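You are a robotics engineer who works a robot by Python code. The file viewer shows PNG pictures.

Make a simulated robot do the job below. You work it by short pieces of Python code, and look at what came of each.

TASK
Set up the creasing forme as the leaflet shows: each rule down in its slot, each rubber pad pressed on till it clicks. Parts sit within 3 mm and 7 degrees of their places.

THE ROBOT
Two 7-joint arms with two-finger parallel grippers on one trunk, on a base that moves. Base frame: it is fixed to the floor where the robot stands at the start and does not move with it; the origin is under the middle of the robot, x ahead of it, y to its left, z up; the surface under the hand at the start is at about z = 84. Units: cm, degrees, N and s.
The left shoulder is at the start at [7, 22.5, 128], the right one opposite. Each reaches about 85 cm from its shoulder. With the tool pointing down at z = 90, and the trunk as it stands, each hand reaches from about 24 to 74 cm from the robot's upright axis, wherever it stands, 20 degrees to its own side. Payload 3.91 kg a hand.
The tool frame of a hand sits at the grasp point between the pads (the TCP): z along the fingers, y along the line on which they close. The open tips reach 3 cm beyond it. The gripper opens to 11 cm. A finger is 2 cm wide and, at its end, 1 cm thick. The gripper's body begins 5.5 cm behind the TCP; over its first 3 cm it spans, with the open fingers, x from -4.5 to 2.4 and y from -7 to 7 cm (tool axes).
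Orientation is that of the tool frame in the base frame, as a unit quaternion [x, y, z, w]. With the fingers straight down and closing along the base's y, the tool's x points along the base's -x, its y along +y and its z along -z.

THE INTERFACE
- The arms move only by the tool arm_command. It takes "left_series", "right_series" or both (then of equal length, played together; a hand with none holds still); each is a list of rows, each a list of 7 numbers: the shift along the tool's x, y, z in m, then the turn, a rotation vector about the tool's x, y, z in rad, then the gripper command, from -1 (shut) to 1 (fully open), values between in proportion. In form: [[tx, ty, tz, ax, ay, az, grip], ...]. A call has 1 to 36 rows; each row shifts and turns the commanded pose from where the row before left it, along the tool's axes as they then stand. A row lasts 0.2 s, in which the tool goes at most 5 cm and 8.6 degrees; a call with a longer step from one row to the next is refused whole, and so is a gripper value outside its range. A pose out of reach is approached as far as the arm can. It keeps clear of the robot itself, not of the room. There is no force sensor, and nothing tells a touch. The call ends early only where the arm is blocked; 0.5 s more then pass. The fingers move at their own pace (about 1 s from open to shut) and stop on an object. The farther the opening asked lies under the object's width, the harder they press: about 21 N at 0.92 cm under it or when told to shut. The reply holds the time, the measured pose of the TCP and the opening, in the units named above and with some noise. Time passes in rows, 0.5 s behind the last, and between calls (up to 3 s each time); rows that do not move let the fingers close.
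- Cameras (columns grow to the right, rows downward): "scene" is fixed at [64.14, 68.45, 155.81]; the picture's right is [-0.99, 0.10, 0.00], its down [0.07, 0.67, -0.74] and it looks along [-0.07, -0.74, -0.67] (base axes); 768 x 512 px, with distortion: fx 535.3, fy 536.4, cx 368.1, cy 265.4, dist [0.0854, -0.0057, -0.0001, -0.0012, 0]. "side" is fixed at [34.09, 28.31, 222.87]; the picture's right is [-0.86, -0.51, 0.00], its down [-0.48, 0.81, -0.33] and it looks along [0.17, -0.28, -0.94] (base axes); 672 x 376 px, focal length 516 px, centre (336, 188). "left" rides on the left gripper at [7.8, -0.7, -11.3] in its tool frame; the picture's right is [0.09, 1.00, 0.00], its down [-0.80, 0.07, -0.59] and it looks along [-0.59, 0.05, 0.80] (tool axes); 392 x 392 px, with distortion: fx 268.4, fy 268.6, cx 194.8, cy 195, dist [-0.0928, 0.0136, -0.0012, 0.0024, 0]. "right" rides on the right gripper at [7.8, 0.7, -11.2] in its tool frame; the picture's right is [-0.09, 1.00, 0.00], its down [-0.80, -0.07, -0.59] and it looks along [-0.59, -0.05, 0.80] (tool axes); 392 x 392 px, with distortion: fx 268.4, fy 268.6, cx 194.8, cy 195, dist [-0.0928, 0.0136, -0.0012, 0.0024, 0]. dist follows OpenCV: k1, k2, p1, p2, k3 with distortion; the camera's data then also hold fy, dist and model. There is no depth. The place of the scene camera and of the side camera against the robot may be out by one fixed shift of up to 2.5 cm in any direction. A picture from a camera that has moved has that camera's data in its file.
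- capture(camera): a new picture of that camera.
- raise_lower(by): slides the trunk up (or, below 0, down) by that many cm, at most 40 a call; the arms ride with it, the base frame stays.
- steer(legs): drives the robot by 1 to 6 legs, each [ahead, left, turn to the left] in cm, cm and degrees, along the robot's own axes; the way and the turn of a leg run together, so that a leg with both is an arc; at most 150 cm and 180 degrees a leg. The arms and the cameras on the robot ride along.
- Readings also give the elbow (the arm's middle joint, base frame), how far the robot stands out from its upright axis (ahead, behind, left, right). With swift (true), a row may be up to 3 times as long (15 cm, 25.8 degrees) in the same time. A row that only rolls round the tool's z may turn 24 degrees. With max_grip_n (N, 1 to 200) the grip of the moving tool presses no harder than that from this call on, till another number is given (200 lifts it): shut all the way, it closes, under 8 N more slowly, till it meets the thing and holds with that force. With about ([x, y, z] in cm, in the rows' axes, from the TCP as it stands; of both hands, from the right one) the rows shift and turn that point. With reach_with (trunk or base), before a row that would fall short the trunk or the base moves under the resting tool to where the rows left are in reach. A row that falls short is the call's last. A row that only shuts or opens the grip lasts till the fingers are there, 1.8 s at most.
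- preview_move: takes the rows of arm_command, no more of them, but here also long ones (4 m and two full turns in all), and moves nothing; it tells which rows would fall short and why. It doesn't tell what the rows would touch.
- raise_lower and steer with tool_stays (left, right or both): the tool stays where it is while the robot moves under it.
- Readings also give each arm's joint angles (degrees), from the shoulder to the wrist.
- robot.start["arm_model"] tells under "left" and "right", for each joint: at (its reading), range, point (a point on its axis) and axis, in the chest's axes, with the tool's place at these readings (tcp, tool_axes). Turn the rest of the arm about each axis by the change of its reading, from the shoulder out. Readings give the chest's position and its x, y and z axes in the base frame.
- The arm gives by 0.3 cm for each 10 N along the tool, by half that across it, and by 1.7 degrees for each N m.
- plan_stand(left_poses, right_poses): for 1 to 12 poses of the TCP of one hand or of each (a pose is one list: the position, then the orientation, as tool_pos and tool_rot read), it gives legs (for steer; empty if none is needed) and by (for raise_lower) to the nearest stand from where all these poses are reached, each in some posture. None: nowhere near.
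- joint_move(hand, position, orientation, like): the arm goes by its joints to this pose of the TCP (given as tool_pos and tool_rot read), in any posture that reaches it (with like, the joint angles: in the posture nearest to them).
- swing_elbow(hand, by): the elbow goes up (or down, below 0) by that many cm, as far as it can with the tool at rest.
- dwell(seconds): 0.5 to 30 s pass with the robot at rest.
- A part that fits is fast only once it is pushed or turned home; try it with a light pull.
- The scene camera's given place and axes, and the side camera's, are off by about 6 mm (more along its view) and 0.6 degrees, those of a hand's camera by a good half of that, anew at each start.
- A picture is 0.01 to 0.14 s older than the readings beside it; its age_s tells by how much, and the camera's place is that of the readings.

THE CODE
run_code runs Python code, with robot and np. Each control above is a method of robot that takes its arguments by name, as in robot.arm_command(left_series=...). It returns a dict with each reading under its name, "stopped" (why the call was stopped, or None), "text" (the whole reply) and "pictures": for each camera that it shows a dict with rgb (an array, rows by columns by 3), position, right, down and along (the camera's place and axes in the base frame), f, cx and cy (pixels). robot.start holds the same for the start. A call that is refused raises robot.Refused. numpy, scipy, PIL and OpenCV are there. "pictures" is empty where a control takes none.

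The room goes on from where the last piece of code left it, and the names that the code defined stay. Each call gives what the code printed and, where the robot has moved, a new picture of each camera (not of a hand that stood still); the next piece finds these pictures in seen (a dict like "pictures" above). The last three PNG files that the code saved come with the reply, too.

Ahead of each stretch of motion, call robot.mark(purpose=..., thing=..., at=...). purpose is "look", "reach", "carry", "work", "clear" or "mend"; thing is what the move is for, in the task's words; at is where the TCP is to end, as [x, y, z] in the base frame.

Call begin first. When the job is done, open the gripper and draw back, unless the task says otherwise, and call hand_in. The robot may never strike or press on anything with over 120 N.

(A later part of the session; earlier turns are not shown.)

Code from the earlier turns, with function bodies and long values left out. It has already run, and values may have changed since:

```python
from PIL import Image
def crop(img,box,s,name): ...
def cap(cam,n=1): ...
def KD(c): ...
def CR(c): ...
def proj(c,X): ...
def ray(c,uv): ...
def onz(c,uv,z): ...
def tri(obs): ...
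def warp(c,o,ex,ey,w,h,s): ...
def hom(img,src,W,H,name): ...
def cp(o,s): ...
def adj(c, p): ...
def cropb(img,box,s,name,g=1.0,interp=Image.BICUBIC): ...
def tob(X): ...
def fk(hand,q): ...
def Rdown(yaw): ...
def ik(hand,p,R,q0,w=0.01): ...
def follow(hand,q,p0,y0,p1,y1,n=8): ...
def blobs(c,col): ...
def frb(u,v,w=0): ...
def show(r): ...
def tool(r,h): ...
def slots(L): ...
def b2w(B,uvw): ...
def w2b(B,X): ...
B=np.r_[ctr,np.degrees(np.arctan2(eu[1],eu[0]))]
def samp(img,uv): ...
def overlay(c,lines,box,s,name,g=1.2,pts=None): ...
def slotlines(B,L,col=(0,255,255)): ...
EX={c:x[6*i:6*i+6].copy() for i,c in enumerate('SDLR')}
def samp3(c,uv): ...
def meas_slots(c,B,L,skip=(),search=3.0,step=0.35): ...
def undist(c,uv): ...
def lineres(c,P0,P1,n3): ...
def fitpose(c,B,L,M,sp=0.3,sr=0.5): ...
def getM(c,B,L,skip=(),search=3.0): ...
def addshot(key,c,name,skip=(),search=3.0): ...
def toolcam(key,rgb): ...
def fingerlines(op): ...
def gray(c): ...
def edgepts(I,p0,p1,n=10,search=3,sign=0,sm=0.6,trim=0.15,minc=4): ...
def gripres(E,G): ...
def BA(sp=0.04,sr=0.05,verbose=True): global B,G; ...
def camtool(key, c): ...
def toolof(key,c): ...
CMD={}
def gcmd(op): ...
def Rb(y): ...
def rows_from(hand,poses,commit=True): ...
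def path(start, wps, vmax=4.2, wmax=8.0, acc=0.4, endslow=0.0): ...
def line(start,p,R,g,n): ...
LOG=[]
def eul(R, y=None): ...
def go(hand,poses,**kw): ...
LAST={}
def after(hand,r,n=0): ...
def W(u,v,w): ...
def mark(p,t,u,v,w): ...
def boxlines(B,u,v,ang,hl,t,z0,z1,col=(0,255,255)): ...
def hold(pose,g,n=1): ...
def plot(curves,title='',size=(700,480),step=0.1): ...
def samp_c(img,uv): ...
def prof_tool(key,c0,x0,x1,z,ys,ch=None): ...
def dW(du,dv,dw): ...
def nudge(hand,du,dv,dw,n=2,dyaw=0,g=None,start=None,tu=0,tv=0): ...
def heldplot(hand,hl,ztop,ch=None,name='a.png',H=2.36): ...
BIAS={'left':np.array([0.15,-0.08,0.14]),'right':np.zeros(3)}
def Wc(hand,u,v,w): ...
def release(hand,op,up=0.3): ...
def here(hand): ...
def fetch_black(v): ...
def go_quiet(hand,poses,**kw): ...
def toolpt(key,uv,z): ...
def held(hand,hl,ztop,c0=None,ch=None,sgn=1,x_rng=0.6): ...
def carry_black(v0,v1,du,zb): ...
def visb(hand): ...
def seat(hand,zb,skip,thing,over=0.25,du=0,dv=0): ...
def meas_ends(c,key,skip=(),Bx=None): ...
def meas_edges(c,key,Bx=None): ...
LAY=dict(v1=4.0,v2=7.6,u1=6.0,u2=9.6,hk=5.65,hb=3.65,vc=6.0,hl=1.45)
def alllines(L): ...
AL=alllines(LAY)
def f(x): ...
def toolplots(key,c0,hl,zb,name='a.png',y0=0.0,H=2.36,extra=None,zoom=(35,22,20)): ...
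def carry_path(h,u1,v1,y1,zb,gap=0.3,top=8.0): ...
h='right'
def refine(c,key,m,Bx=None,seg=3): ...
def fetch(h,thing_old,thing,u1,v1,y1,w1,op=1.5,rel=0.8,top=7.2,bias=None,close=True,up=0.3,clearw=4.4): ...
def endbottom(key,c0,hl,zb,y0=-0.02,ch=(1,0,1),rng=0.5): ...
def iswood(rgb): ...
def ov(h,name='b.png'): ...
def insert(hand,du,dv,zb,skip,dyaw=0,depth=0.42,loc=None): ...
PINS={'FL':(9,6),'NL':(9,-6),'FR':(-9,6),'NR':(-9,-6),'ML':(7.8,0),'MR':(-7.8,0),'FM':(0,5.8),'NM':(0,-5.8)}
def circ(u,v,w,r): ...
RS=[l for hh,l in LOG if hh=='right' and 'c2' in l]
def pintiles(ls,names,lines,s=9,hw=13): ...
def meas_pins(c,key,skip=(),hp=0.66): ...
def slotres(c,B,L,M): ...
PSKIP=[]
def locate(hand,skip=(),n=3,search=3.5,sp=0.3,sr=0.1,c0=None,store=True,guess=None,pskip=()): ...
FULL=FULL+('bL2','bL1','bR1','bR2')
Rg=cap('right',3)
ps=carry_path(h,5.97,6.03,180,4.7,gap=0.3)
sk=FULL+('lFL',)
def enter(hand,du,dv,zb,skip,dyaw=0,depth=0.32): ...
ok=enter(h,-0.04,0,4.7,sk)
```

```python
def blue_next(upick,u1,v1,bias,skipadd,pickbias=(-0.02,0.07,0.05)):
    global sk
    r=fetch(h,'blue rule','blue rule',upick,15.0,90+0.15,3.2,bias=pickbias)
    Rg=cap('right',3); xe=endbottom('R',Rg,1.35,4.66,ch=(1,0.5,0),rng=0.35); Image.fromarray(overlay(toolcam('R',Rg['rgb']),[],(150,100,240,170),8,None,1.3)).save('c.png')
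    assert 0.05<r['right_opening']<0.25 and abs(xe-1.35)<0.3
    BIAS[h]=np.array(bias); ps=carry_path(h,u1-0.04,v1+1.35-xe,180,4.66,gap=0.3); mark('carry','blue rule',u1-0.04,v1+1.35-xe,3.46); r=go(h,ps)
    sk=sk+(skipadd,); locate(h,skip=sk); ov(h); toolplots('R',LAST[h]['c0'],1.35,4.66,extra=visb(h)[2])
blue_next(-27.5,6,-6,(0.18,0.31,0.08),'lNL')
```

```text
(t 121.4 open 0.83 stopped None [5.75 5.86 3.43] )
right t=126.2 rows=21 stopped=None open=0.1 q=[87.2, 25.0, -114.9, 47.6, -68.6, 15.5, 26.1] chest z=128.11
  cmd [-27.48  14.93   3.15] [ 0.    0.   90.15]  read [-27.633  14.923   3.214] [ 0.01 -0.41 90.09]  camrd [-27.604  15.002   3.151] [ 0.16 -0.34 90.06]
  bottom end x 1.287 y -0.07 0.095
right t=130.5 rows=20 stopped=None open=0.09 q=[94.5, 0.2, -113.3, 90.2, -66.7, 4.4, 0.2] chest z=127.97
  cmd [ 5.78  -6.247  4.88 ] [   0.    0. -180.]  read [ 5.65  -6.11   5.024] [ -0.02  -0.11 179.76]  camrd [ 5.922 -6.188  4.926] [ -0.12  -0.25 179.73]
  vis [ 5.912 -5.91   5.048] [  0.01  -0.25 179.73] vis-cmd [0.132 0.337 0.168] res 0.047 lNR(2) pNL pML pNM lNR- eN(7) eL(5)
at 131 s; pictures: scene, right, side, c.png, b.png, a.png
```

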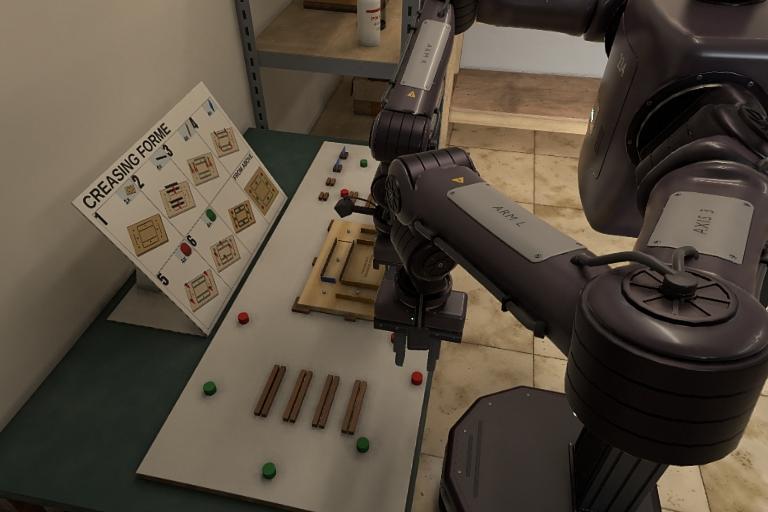

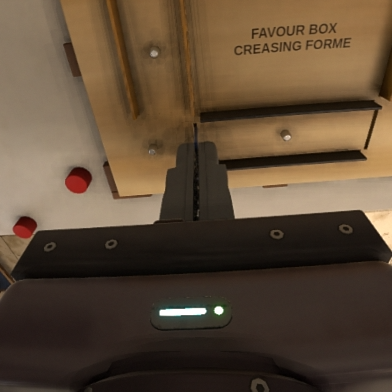

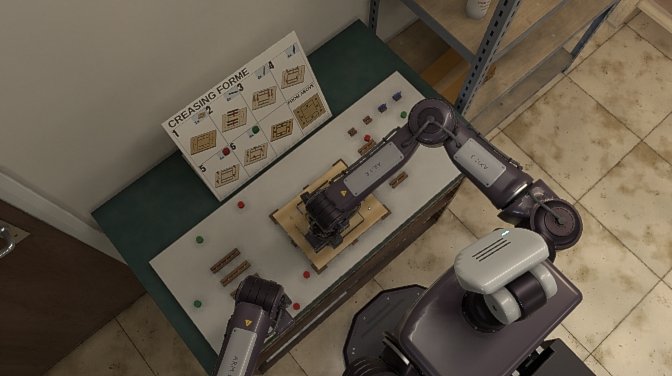

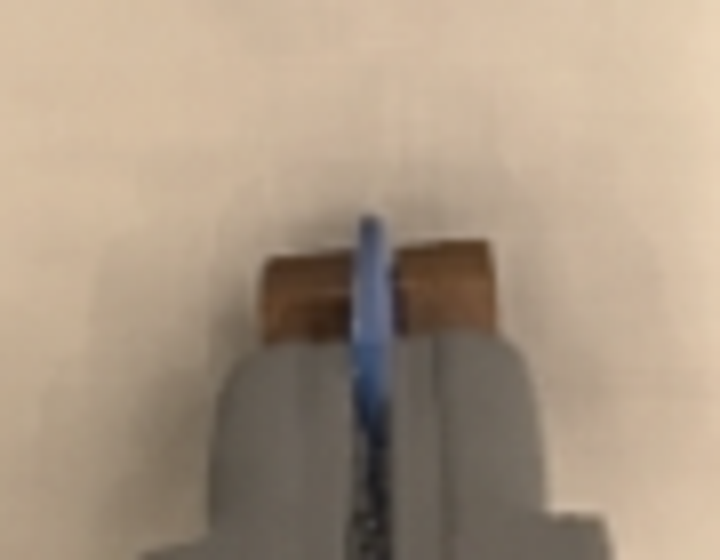

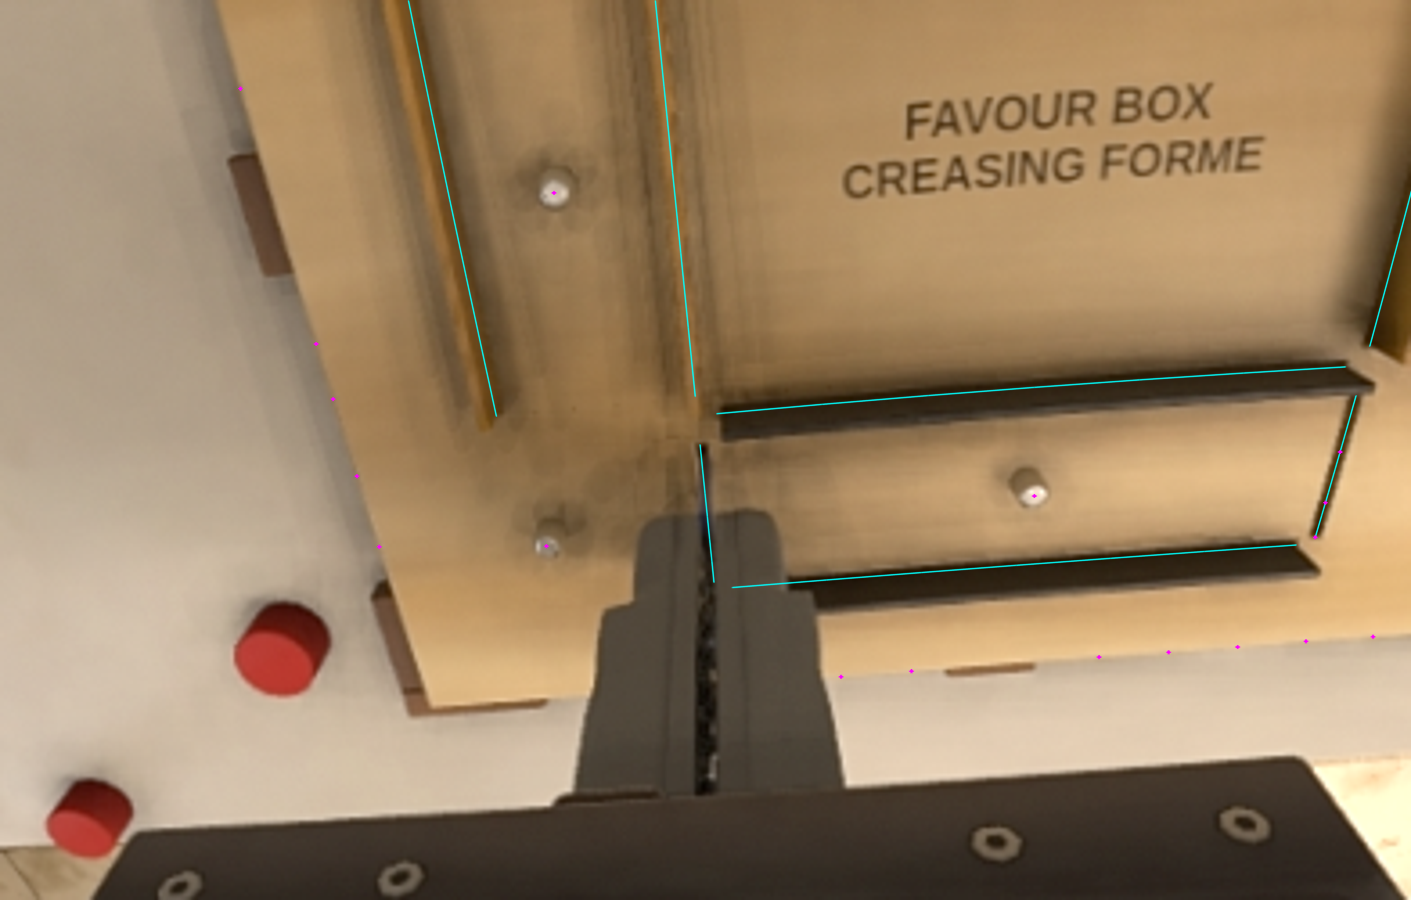

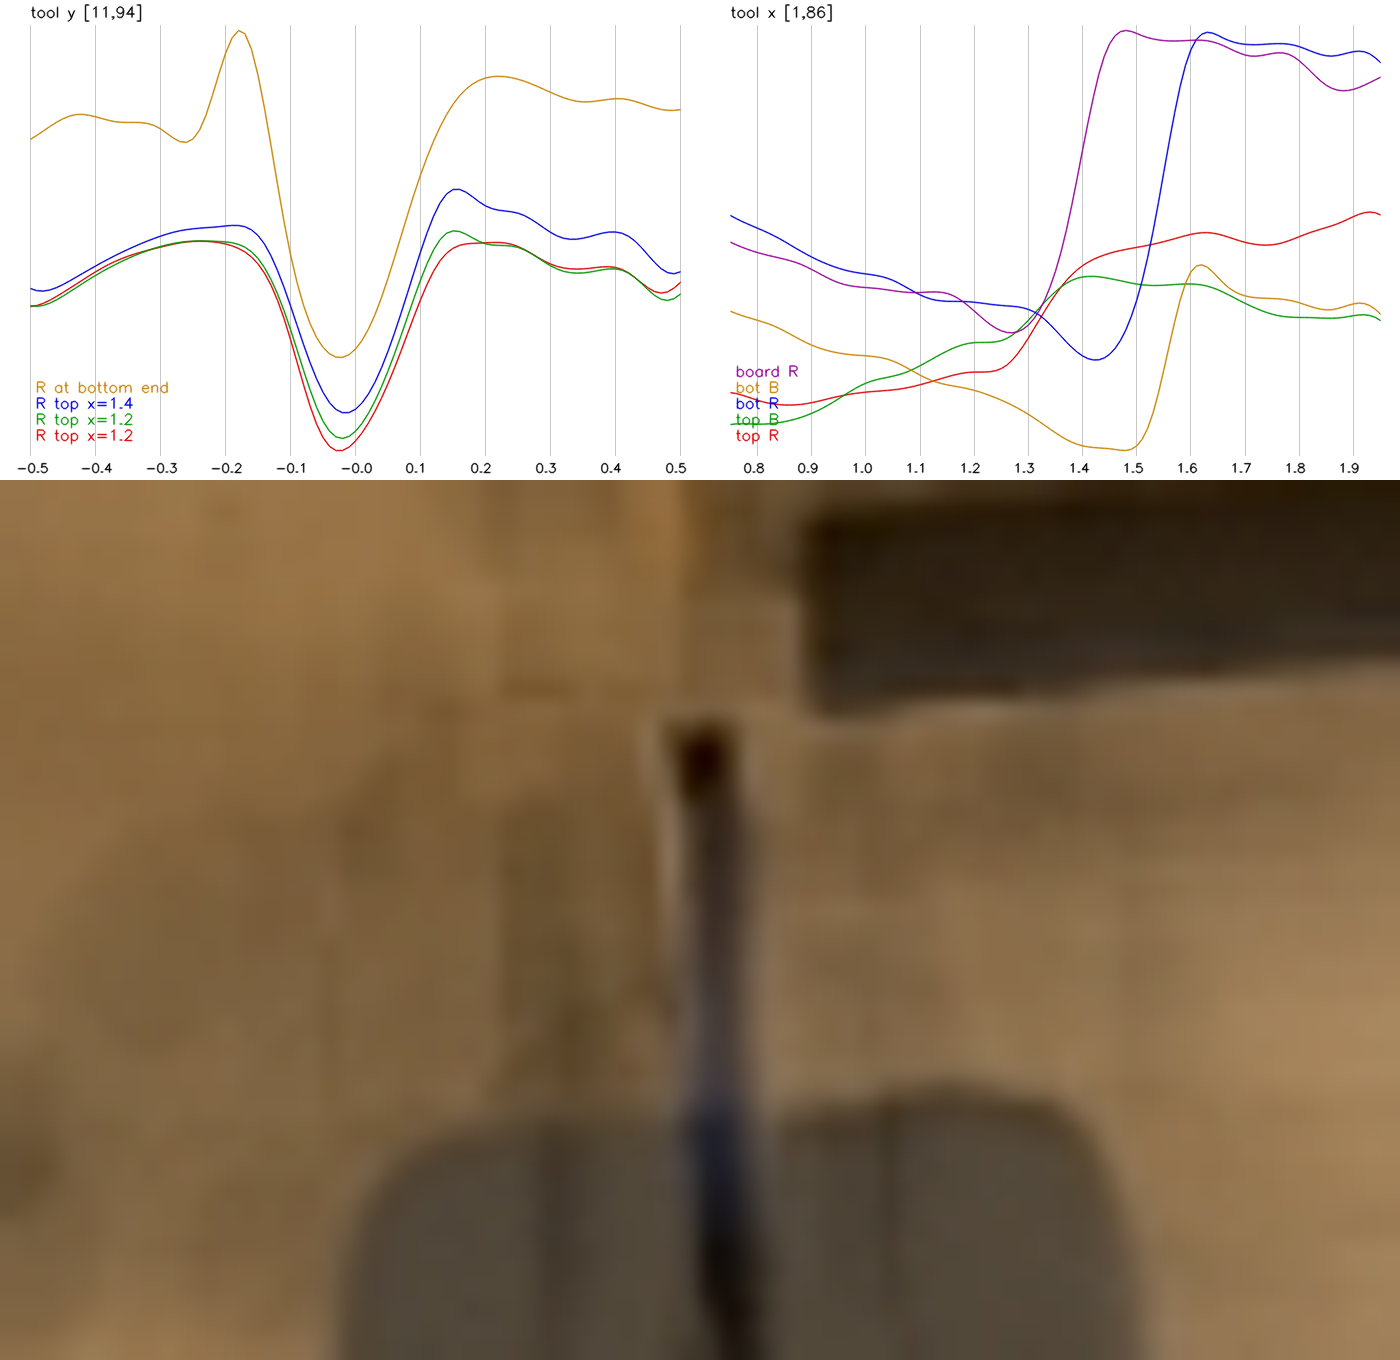

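```python
S2=cap('scene',4); D2=cap('side',4)
cropb(S2['rgb'],(305,140,405,240),10,'a.png',1.3); cropb(D2['rgb'],(320,85,420,185),10,'b.png',1.3)
Image.fromarray(Rg['rgb']).resize((1176,1176),Image.BICUBIC).save('c.png')
cS=adj(S2,EX['S']); cD=adj(D2,EX['D'])
for cc in(cS,cD): print([(round(x_,1),round(y_,1),n,w2b(B,onz(cc,[x_,y_],B[2]-0.9))[0].round(1).tolist()) for x_,y_,n in blobs(cc,'red')])
```

```text
[(np.float64(372.2), np.float64(10.7), 27, [-143.5, 30.7, -0.9]), (np.float64(343.8), np.float64(192.4), 46, [-23.8, 10.8, -0.9]), (np.float64(185.4), np.float64(248.9), 92, [2.3, 36.7, -0.9]), (np.float64(243.0), np.float64(317.0), 83, [16.9, 18.4, -0.9]), (np.float64(392.5), np.float64(335.8), 17, [15.4, -8.1, -0.9]), (np.float64(416.8), np.float64(377.6), 108, [23.0, -13.5, -0.9])]
[(np.float64(367.1), np.float64(137.5), 26, [-23.5, 10.6, -0.9]), (np.float64(225.7), np.float64(150.8), 32, [10.5, 34.3, -0.9]), (np.float64(240.6), np.float64(204.5), 31, [17.1, 18.4, -0.9]), (np.float64(306.1), np.float64(274.1), 33, [15.7, -8.7, -0.9]), (np.float64(295.9), np.float64(306.0), 36, [23.1, -13.4, -0.9])]
at 131 s; pictures: a.png, b.png, c.png
```

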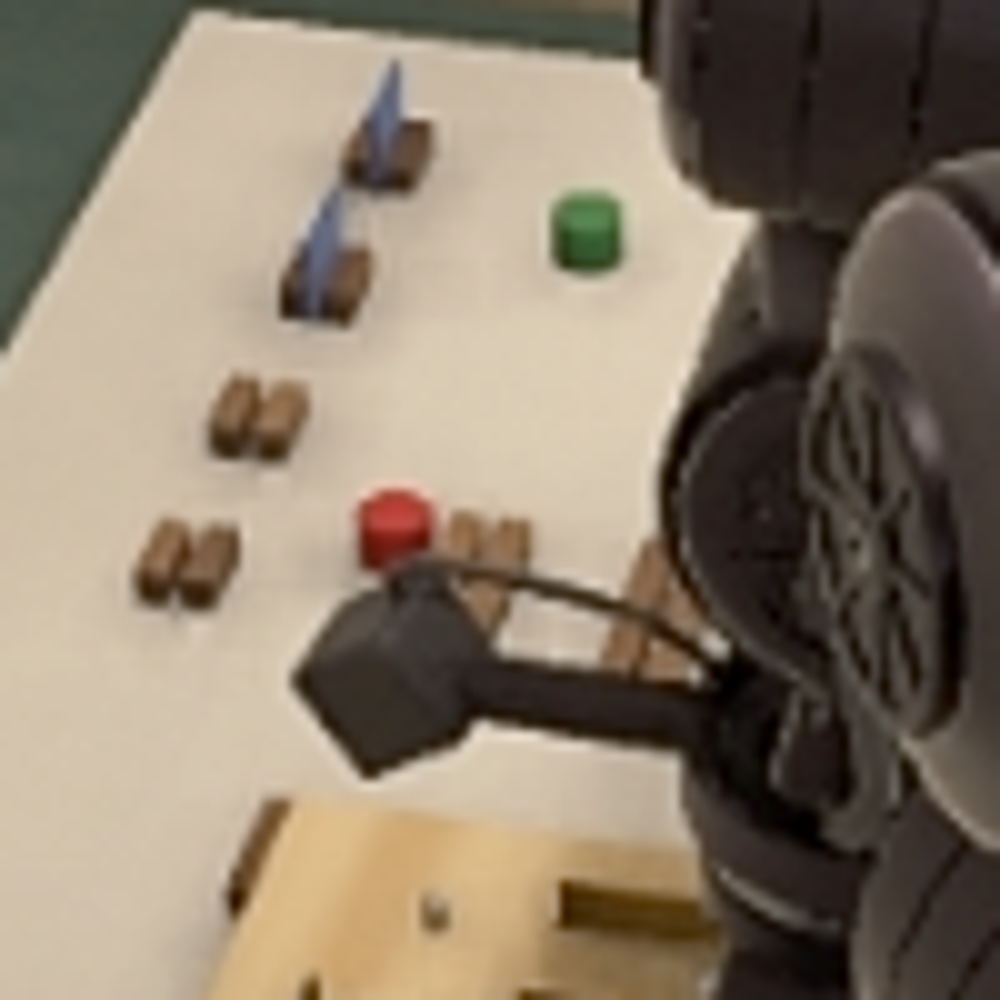

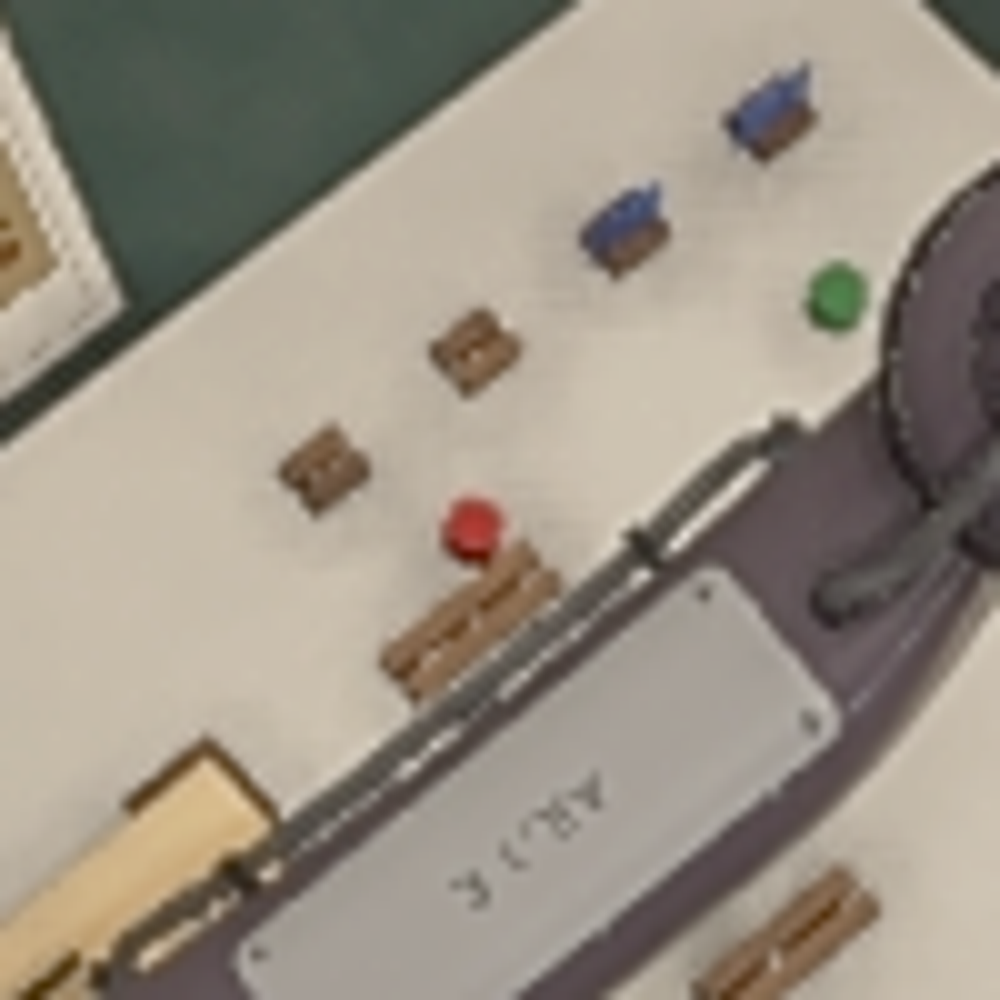

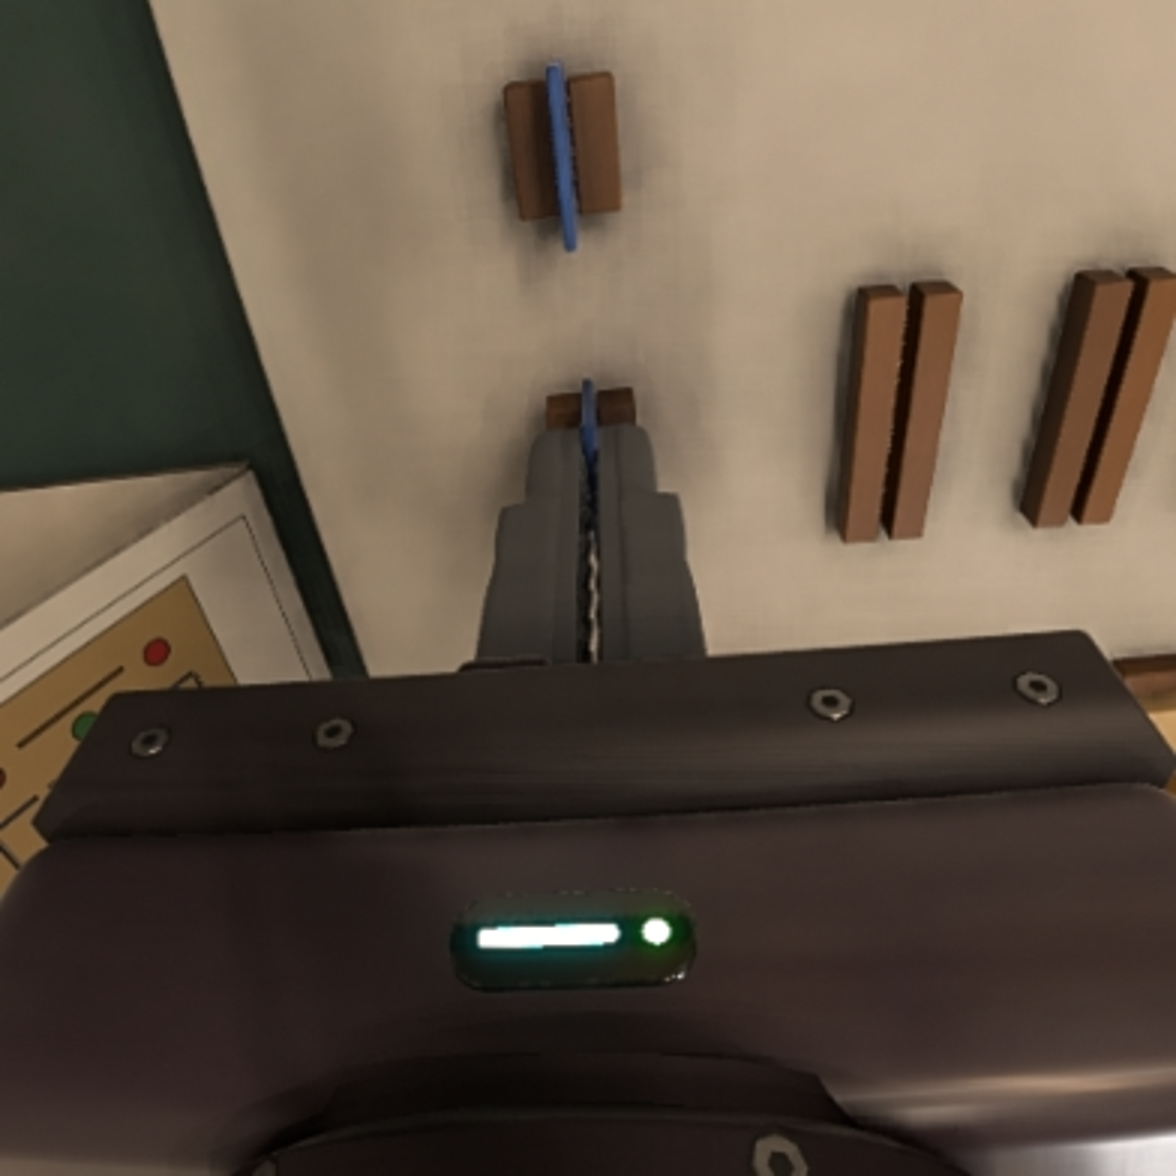

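```python
l=LOG[-2][1]; print(l['r']['time_s']); Image.fromarray(l['c']['rgb']).resize((980,980),Image.BICUBIC).save('a.png')
cc=adj(l['c'],EX['R']); print(proj(cc,W(-23.6,10.7,-0.9)),proj(cc,W(-13.8,12.2,-0.9)))
for hh,l in LOG[-4:]: print(l['r']['time_s'],l['r']['stopped'],l['r']['right_elbow'],w2b(B,l['r']['right_tool_pos']).round(1))
print(LOG[-1][1]['r']['text'][-300:])
```

```text
126.2
[[259.60332736 192.70807902]] [[237.8993016  275.14703818]]
119.6 None [43.75, -19.76, 128.8] [5.8 5.9 4.4]
120.6 None [43.63, -19.48, 128.1] [5.7 5.9 3.5]
126.2 None [36.71, -35.57, 125.91] [-27.6  14.9   3.2]
130.5 None [42.73, -24.07, 129.24] [ 5.7 -6.1  5. ]
ow a turn about the tool's z of: [180.0, -180.0]
trunk travel left (down, up): [-77.5, 16.5]
robot x, y, heading: [14.76, 7.33, -18.4]
stands out: [51.2, 26.5, 58.1, 28.6]
chest position: [14.95, 7.54, 127.97]
chest axes: [[0.9479, -0.3186, -0.0037], [0.3186, 0.9479, -0.0018], [0.0041, 0.0005, 1.0]]
at 131 s; pictures: a.png
```

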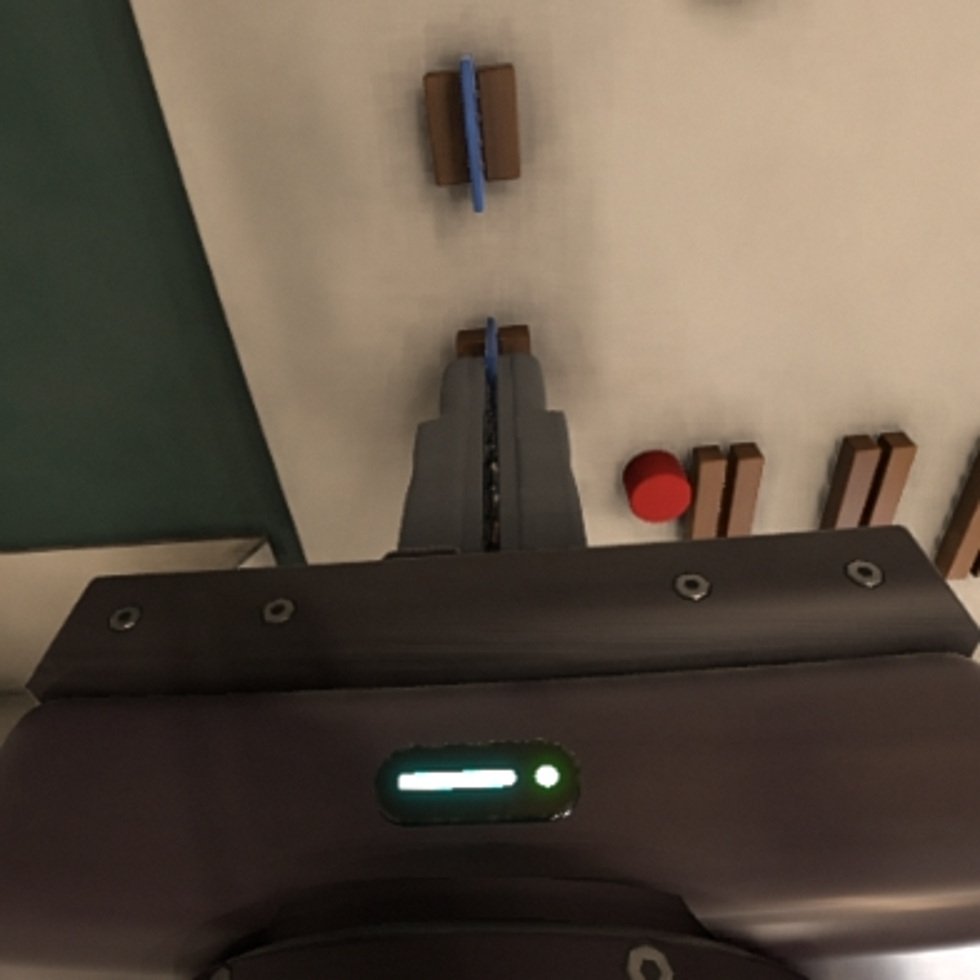

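```python
ok=enter(h,0.045,0,4.68,sk)
if ok: seat(h,4.66,sk,'blue rule',over=0.28)
toolplots('R',LAST[h]['c0'],1.35,4.68,extra=visb(h)[2])
```

```text
right t=131.6 rows=4 stopped=None open=0.09 q=[93.2, -0.5, -114.6, 89.0, -65.3, 3.6, -0.2] chest z=128.54
  cmd [ 5.825 -6.247  4.162] [   0.    0. -180.]  read [ 5.681 -6.268  4.164] [ -0.02  -0.11 179.89]  camrd [ 5.809 -6.159  4.212] [ -0.1   -0.29 179.75]
  vis [ 5.946 -5.89   4.32 ] [  0.13  -0.3  179.75] vis-cmd [0.121 0.357 0.157] res 0.057 lNR(2) pNL pML pNM lNR- eN(6) eL(5)
  depth 0.36 held back -0.01
right t=132.5 rows=3 stopped=None open=0.09 q=[92.3, -0.9, -115.3, 88.1, -64.7, 2.9, -0.5] chest z=128.59
  cmd [ 5.825 -6.247  3.023] [   0.    0. -180.]  read [ 5.801 -6.224  3.504] [  0.     0.   179.76]  camrd [ 5.997 -6.324  3.252] [ -0.06  -0.07 179.76]
  vis [ 5.991 -5.937  3.52 ] [  0.01  -0.08 179.78] vis-cmd [0.166 0.31  0.497] res 0.068 pNL pML pNM lNR- eN(5) eL(5)
  seated depth 1.14
at 132 s; pictures: scene, right, side, a.png
```

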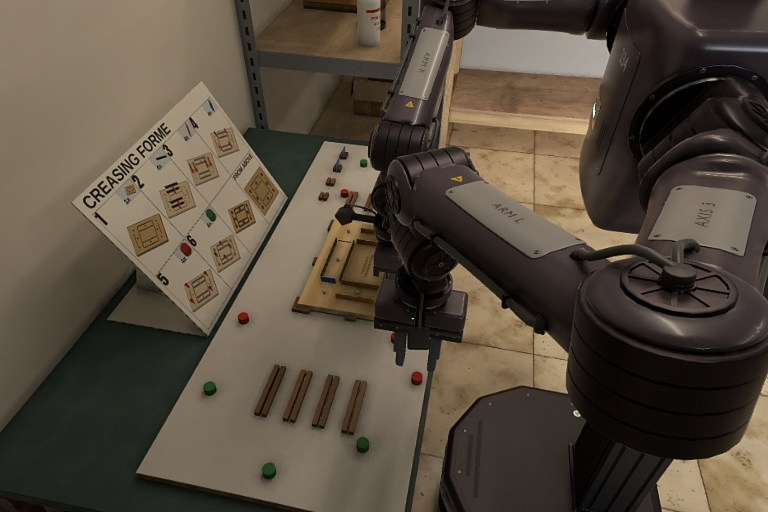

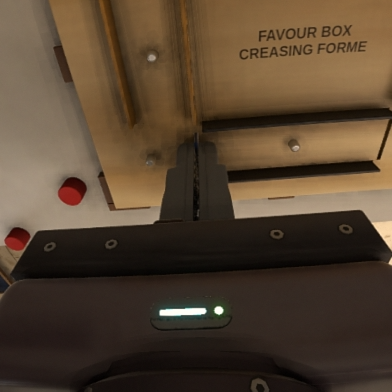

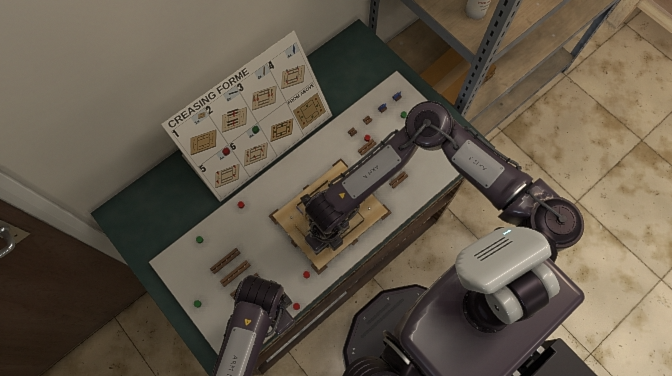

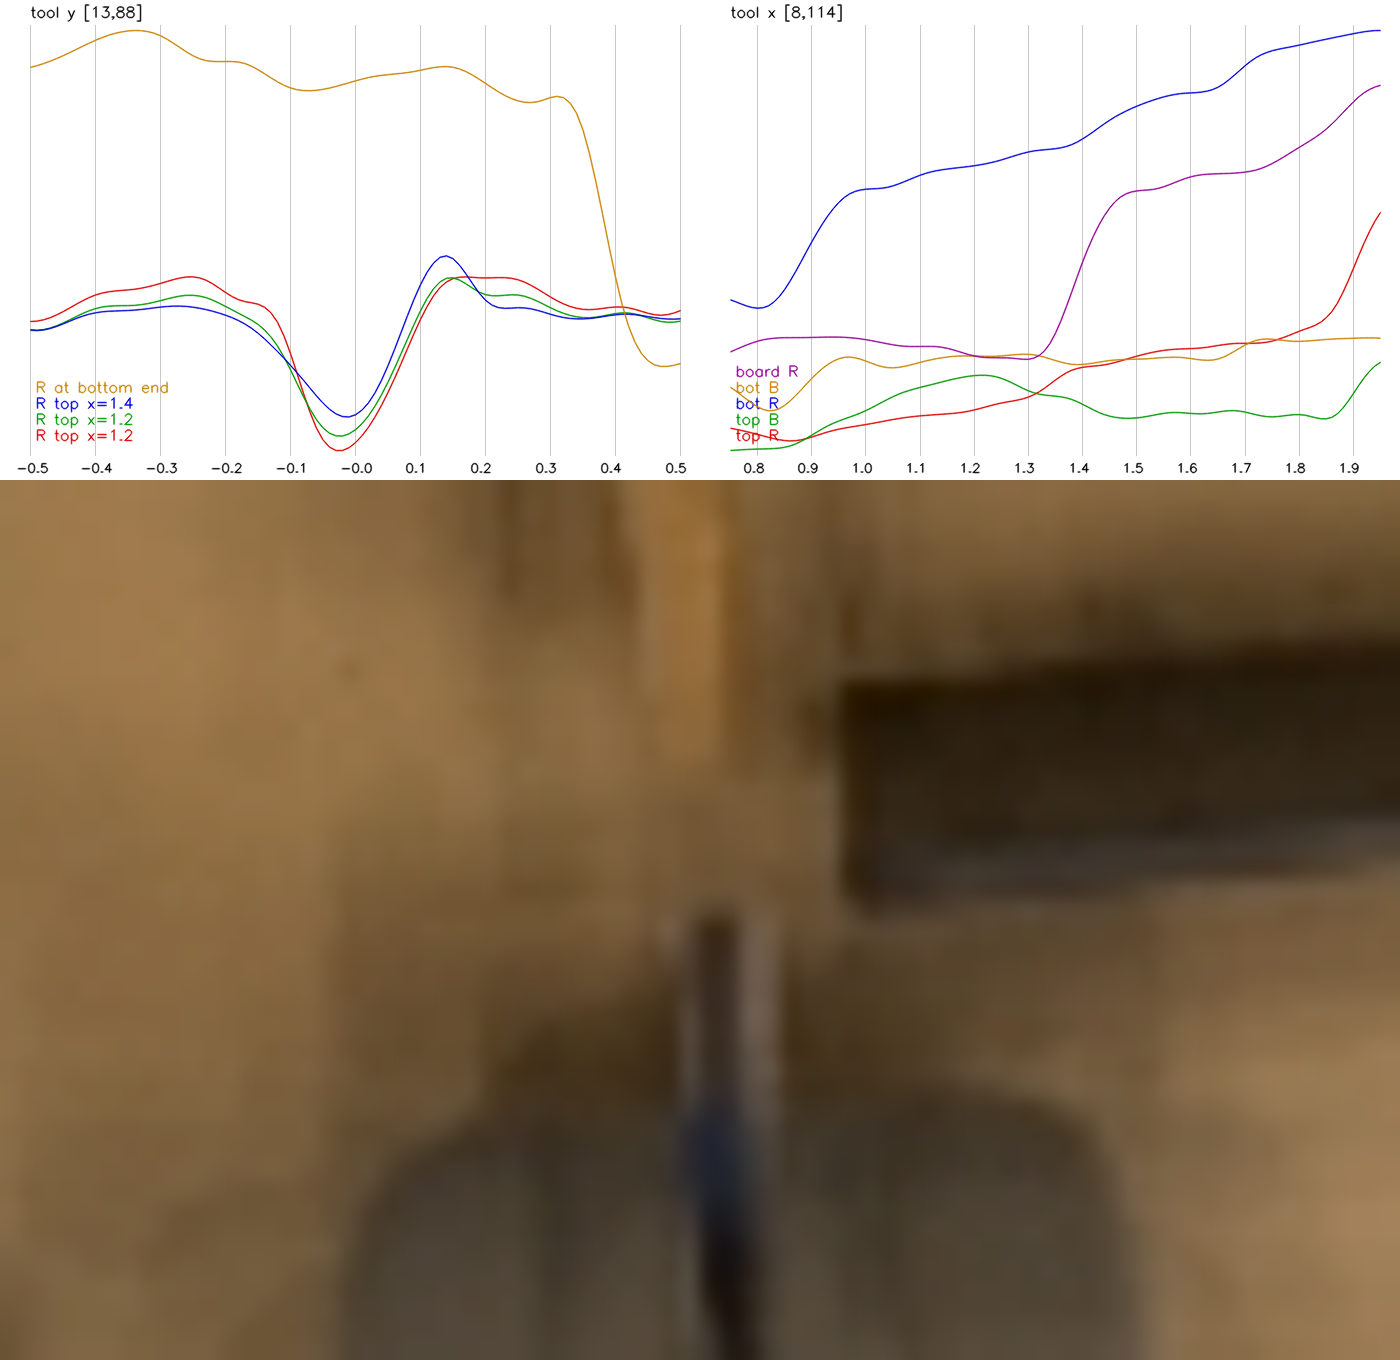

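```python
blue_next(-33.5,-6,6,(0.17,0.33,0.12),'lFR',pickbias=(-0.05,0.08,0.07))
```

```text
(t 133.3 open 0.79 stopped None [ 5.8  -6.4   3.31] )
right t=138.7 rows=21 stopped=None open=0.13 q=[86.6, 28.9, -116.3, 44.0, -67.5, 17.4, 19.2] chest z=128.54
  cmd [-33.45  14.92   3.13] [ 0.    0.   90.15]  read [-33.41   14.941   3.234] [ 0.    0.   90.09]  camrd [-33.495  14.814   3.213] [ 0.07 -0.03 90.09]
  bottom end x 1.343 y -0.085 0.08
right t=143.7 rows=20 stopped=None open=0.13 q=[95.4, 13.1, -118.7, 77.8, -63.9, 10.6, -23.7] chest z=128.27
  cmd [-6.21   5.677  4.84 ] [   0.    0. -180.]  read [-6.207  5.795  4.774] [ -0.02  -0.11 179.64]  camrd [-6.107  5.764  4.8  ] [  0.03  -0.12 179.63]
  vis [-6.019  6.01   4.898] [  0.07  -0.14 179.6 ] vis-cmd [0.191 0.333 0.058] res 0.049 pFR pML pFM eL(2) eR(4)
at 144 s; pictures: scene, right, side, c.png, b.png, a.png
```

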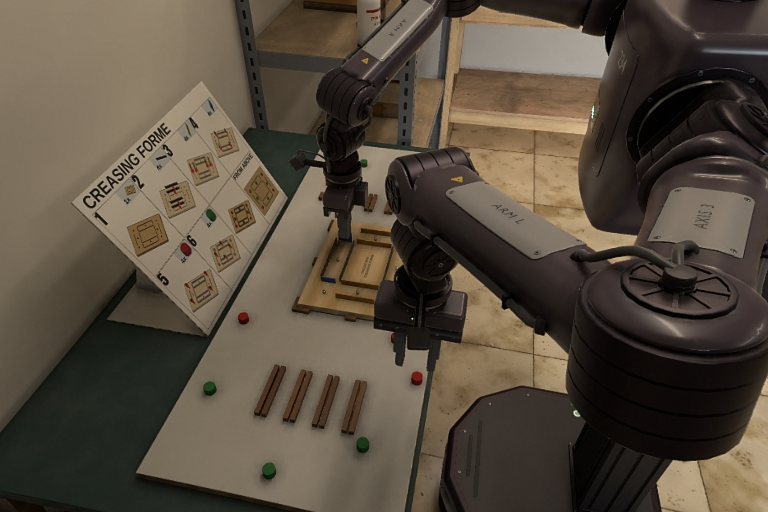

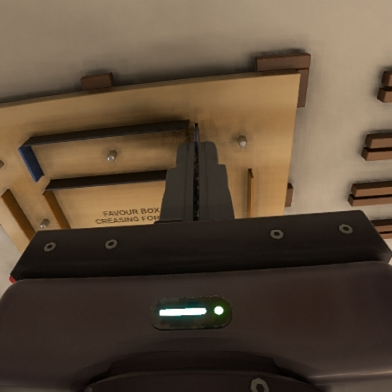

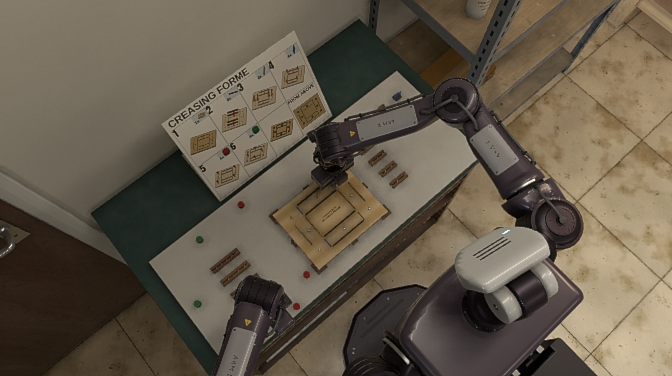

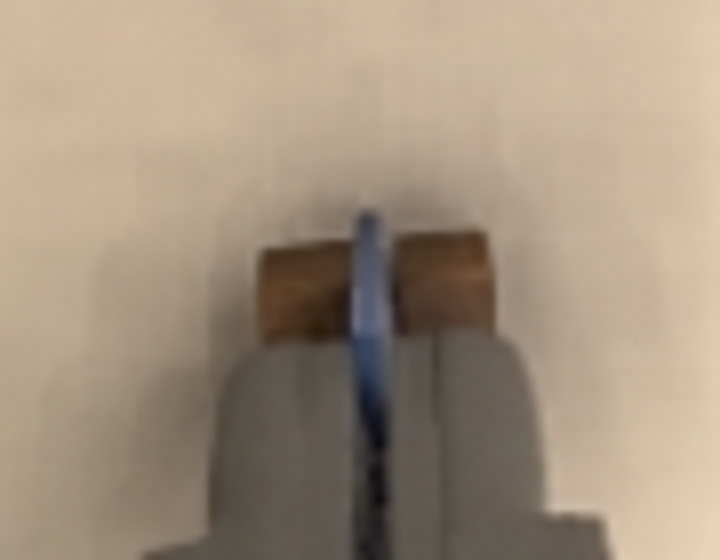

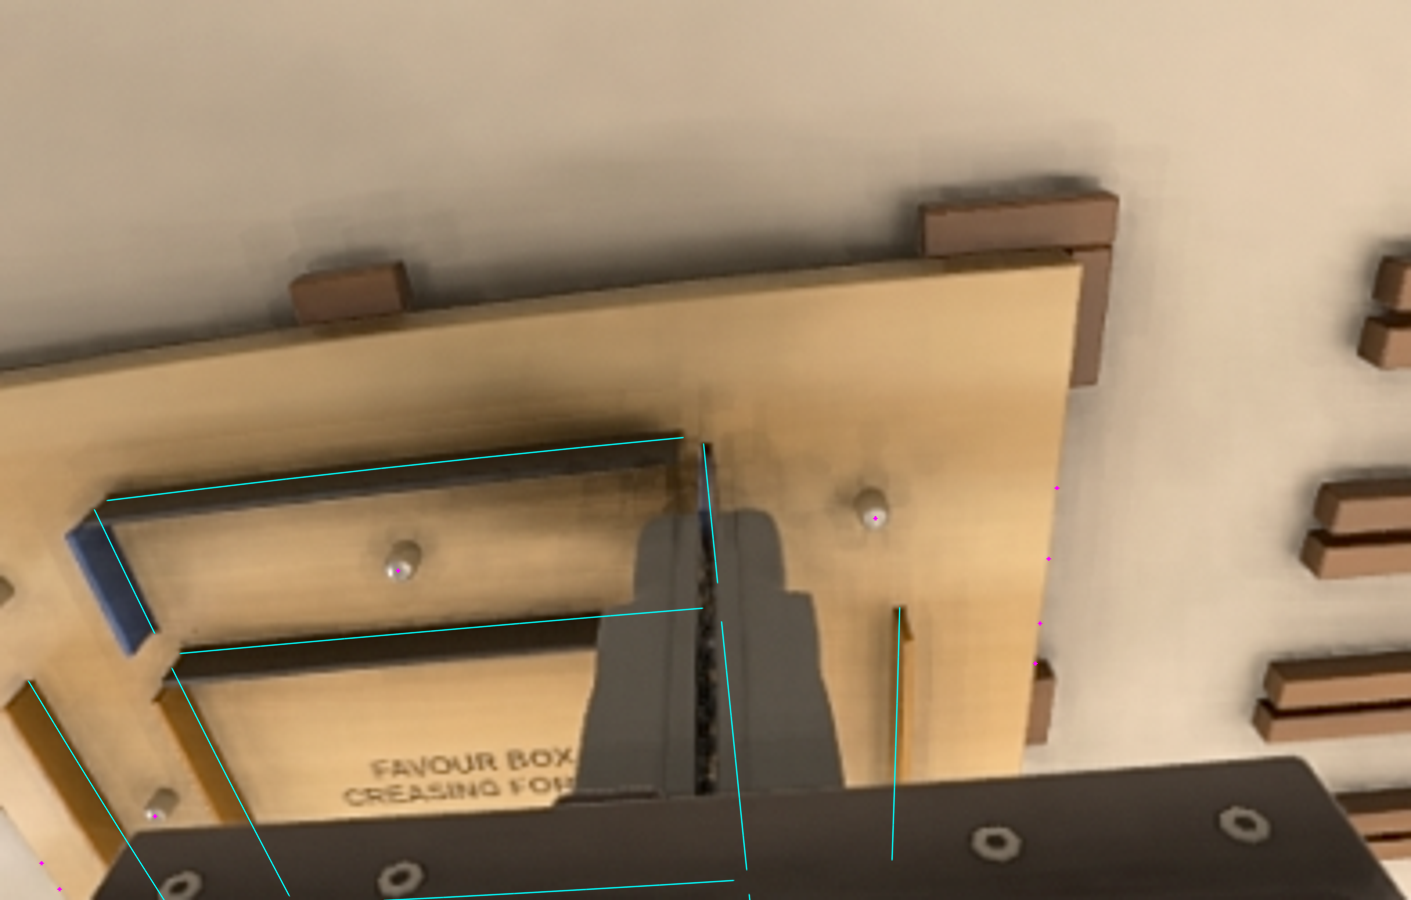

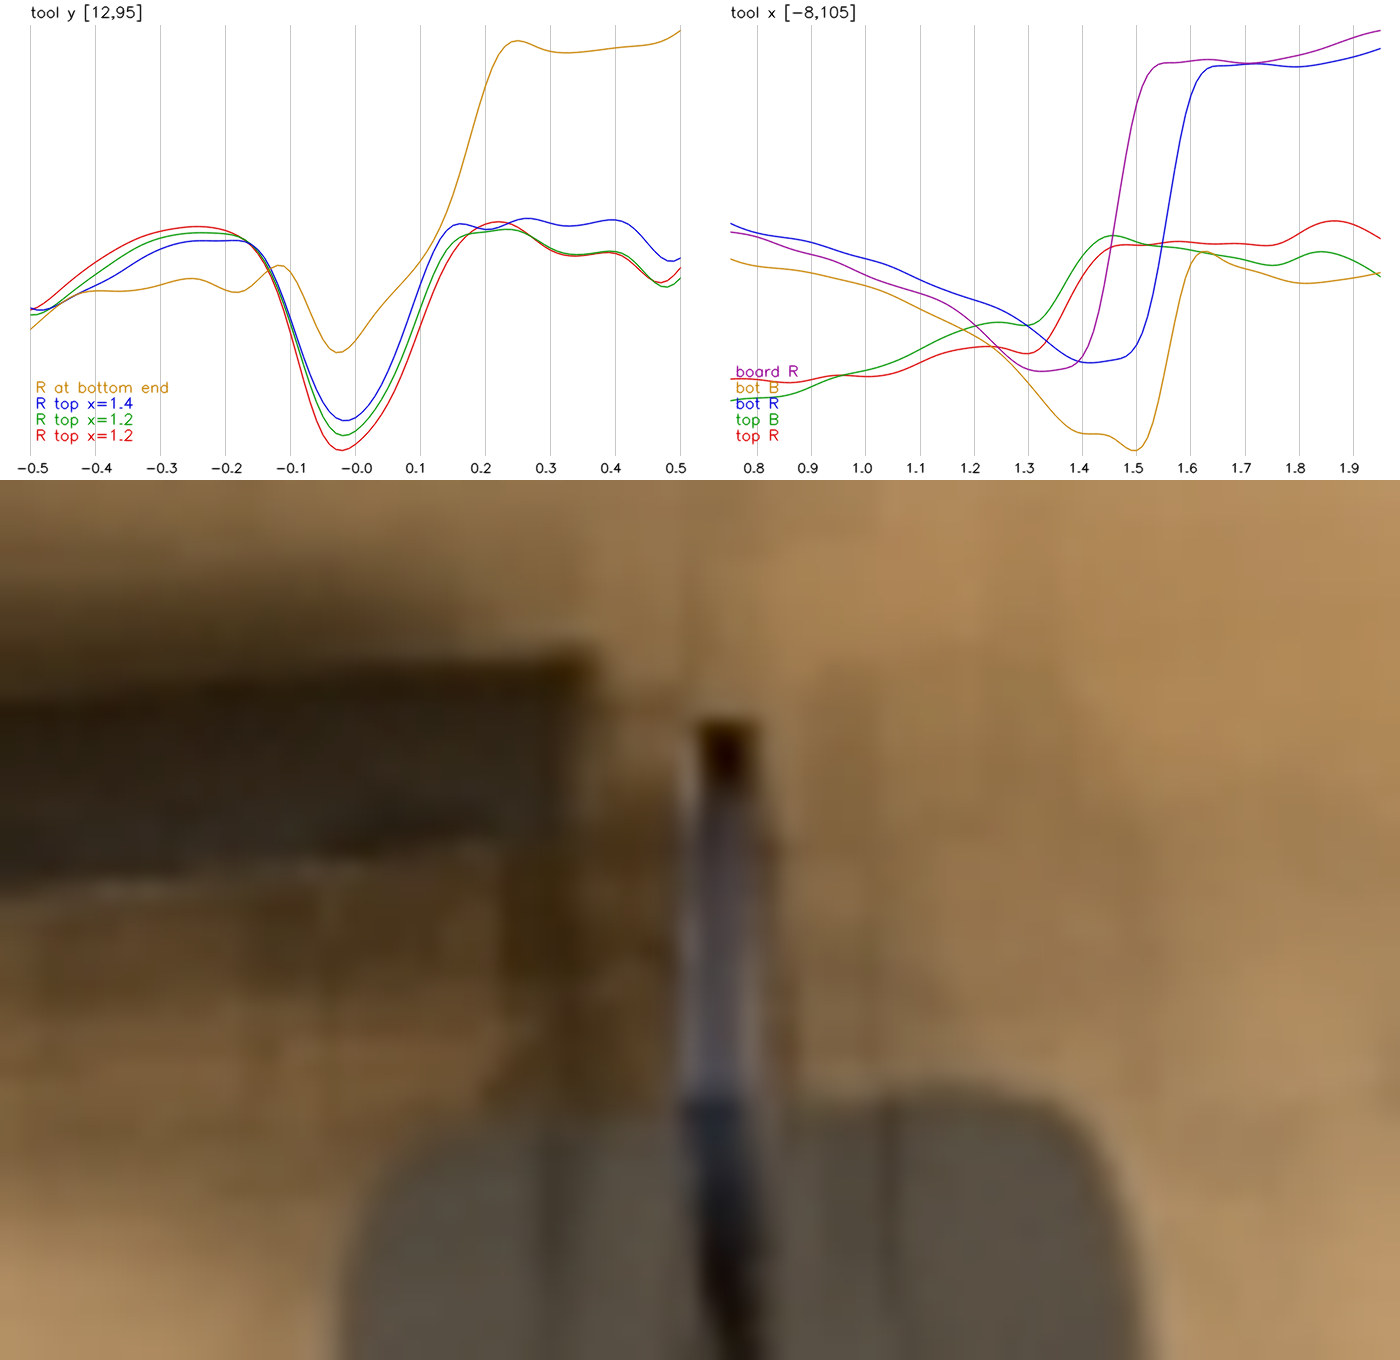

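```python
ok=enter(h,-0.035,0,4.68,sk,dyaw=0.15)
if ok: seat(h,4.68,sk,'blue rule',over=0.25)
else: toolplots('R',LAST[h]['c0'],1.35,4.68,extra=visb(h)[2])
```

```text
right t=144.8 rows=4 stopped=None open=0.13 q=[94.9, 13.1, -119.0, 77.6, -63.4, 10.4, -24.3] chest z=128.27
  cmd [-6.245  5.677  4.272] [   0.      0.   -179.85]  read [-6.251  5.789  4.394] [   0.      0.   -179.89]  camrd [-6.129  5.655  4.313] [   0.04   -0.14 -179.9 ]
  vis [-6.053  6.016  4.486] [   0.06   -0.15 -179.93] vis-cmd [0.192 0.339 0.213] res 0.017 pFR pFM eL(1) eR(4)
  depth 0.194 held back 0.156
at 145 s; pictures: scene, right, side, a.png
```

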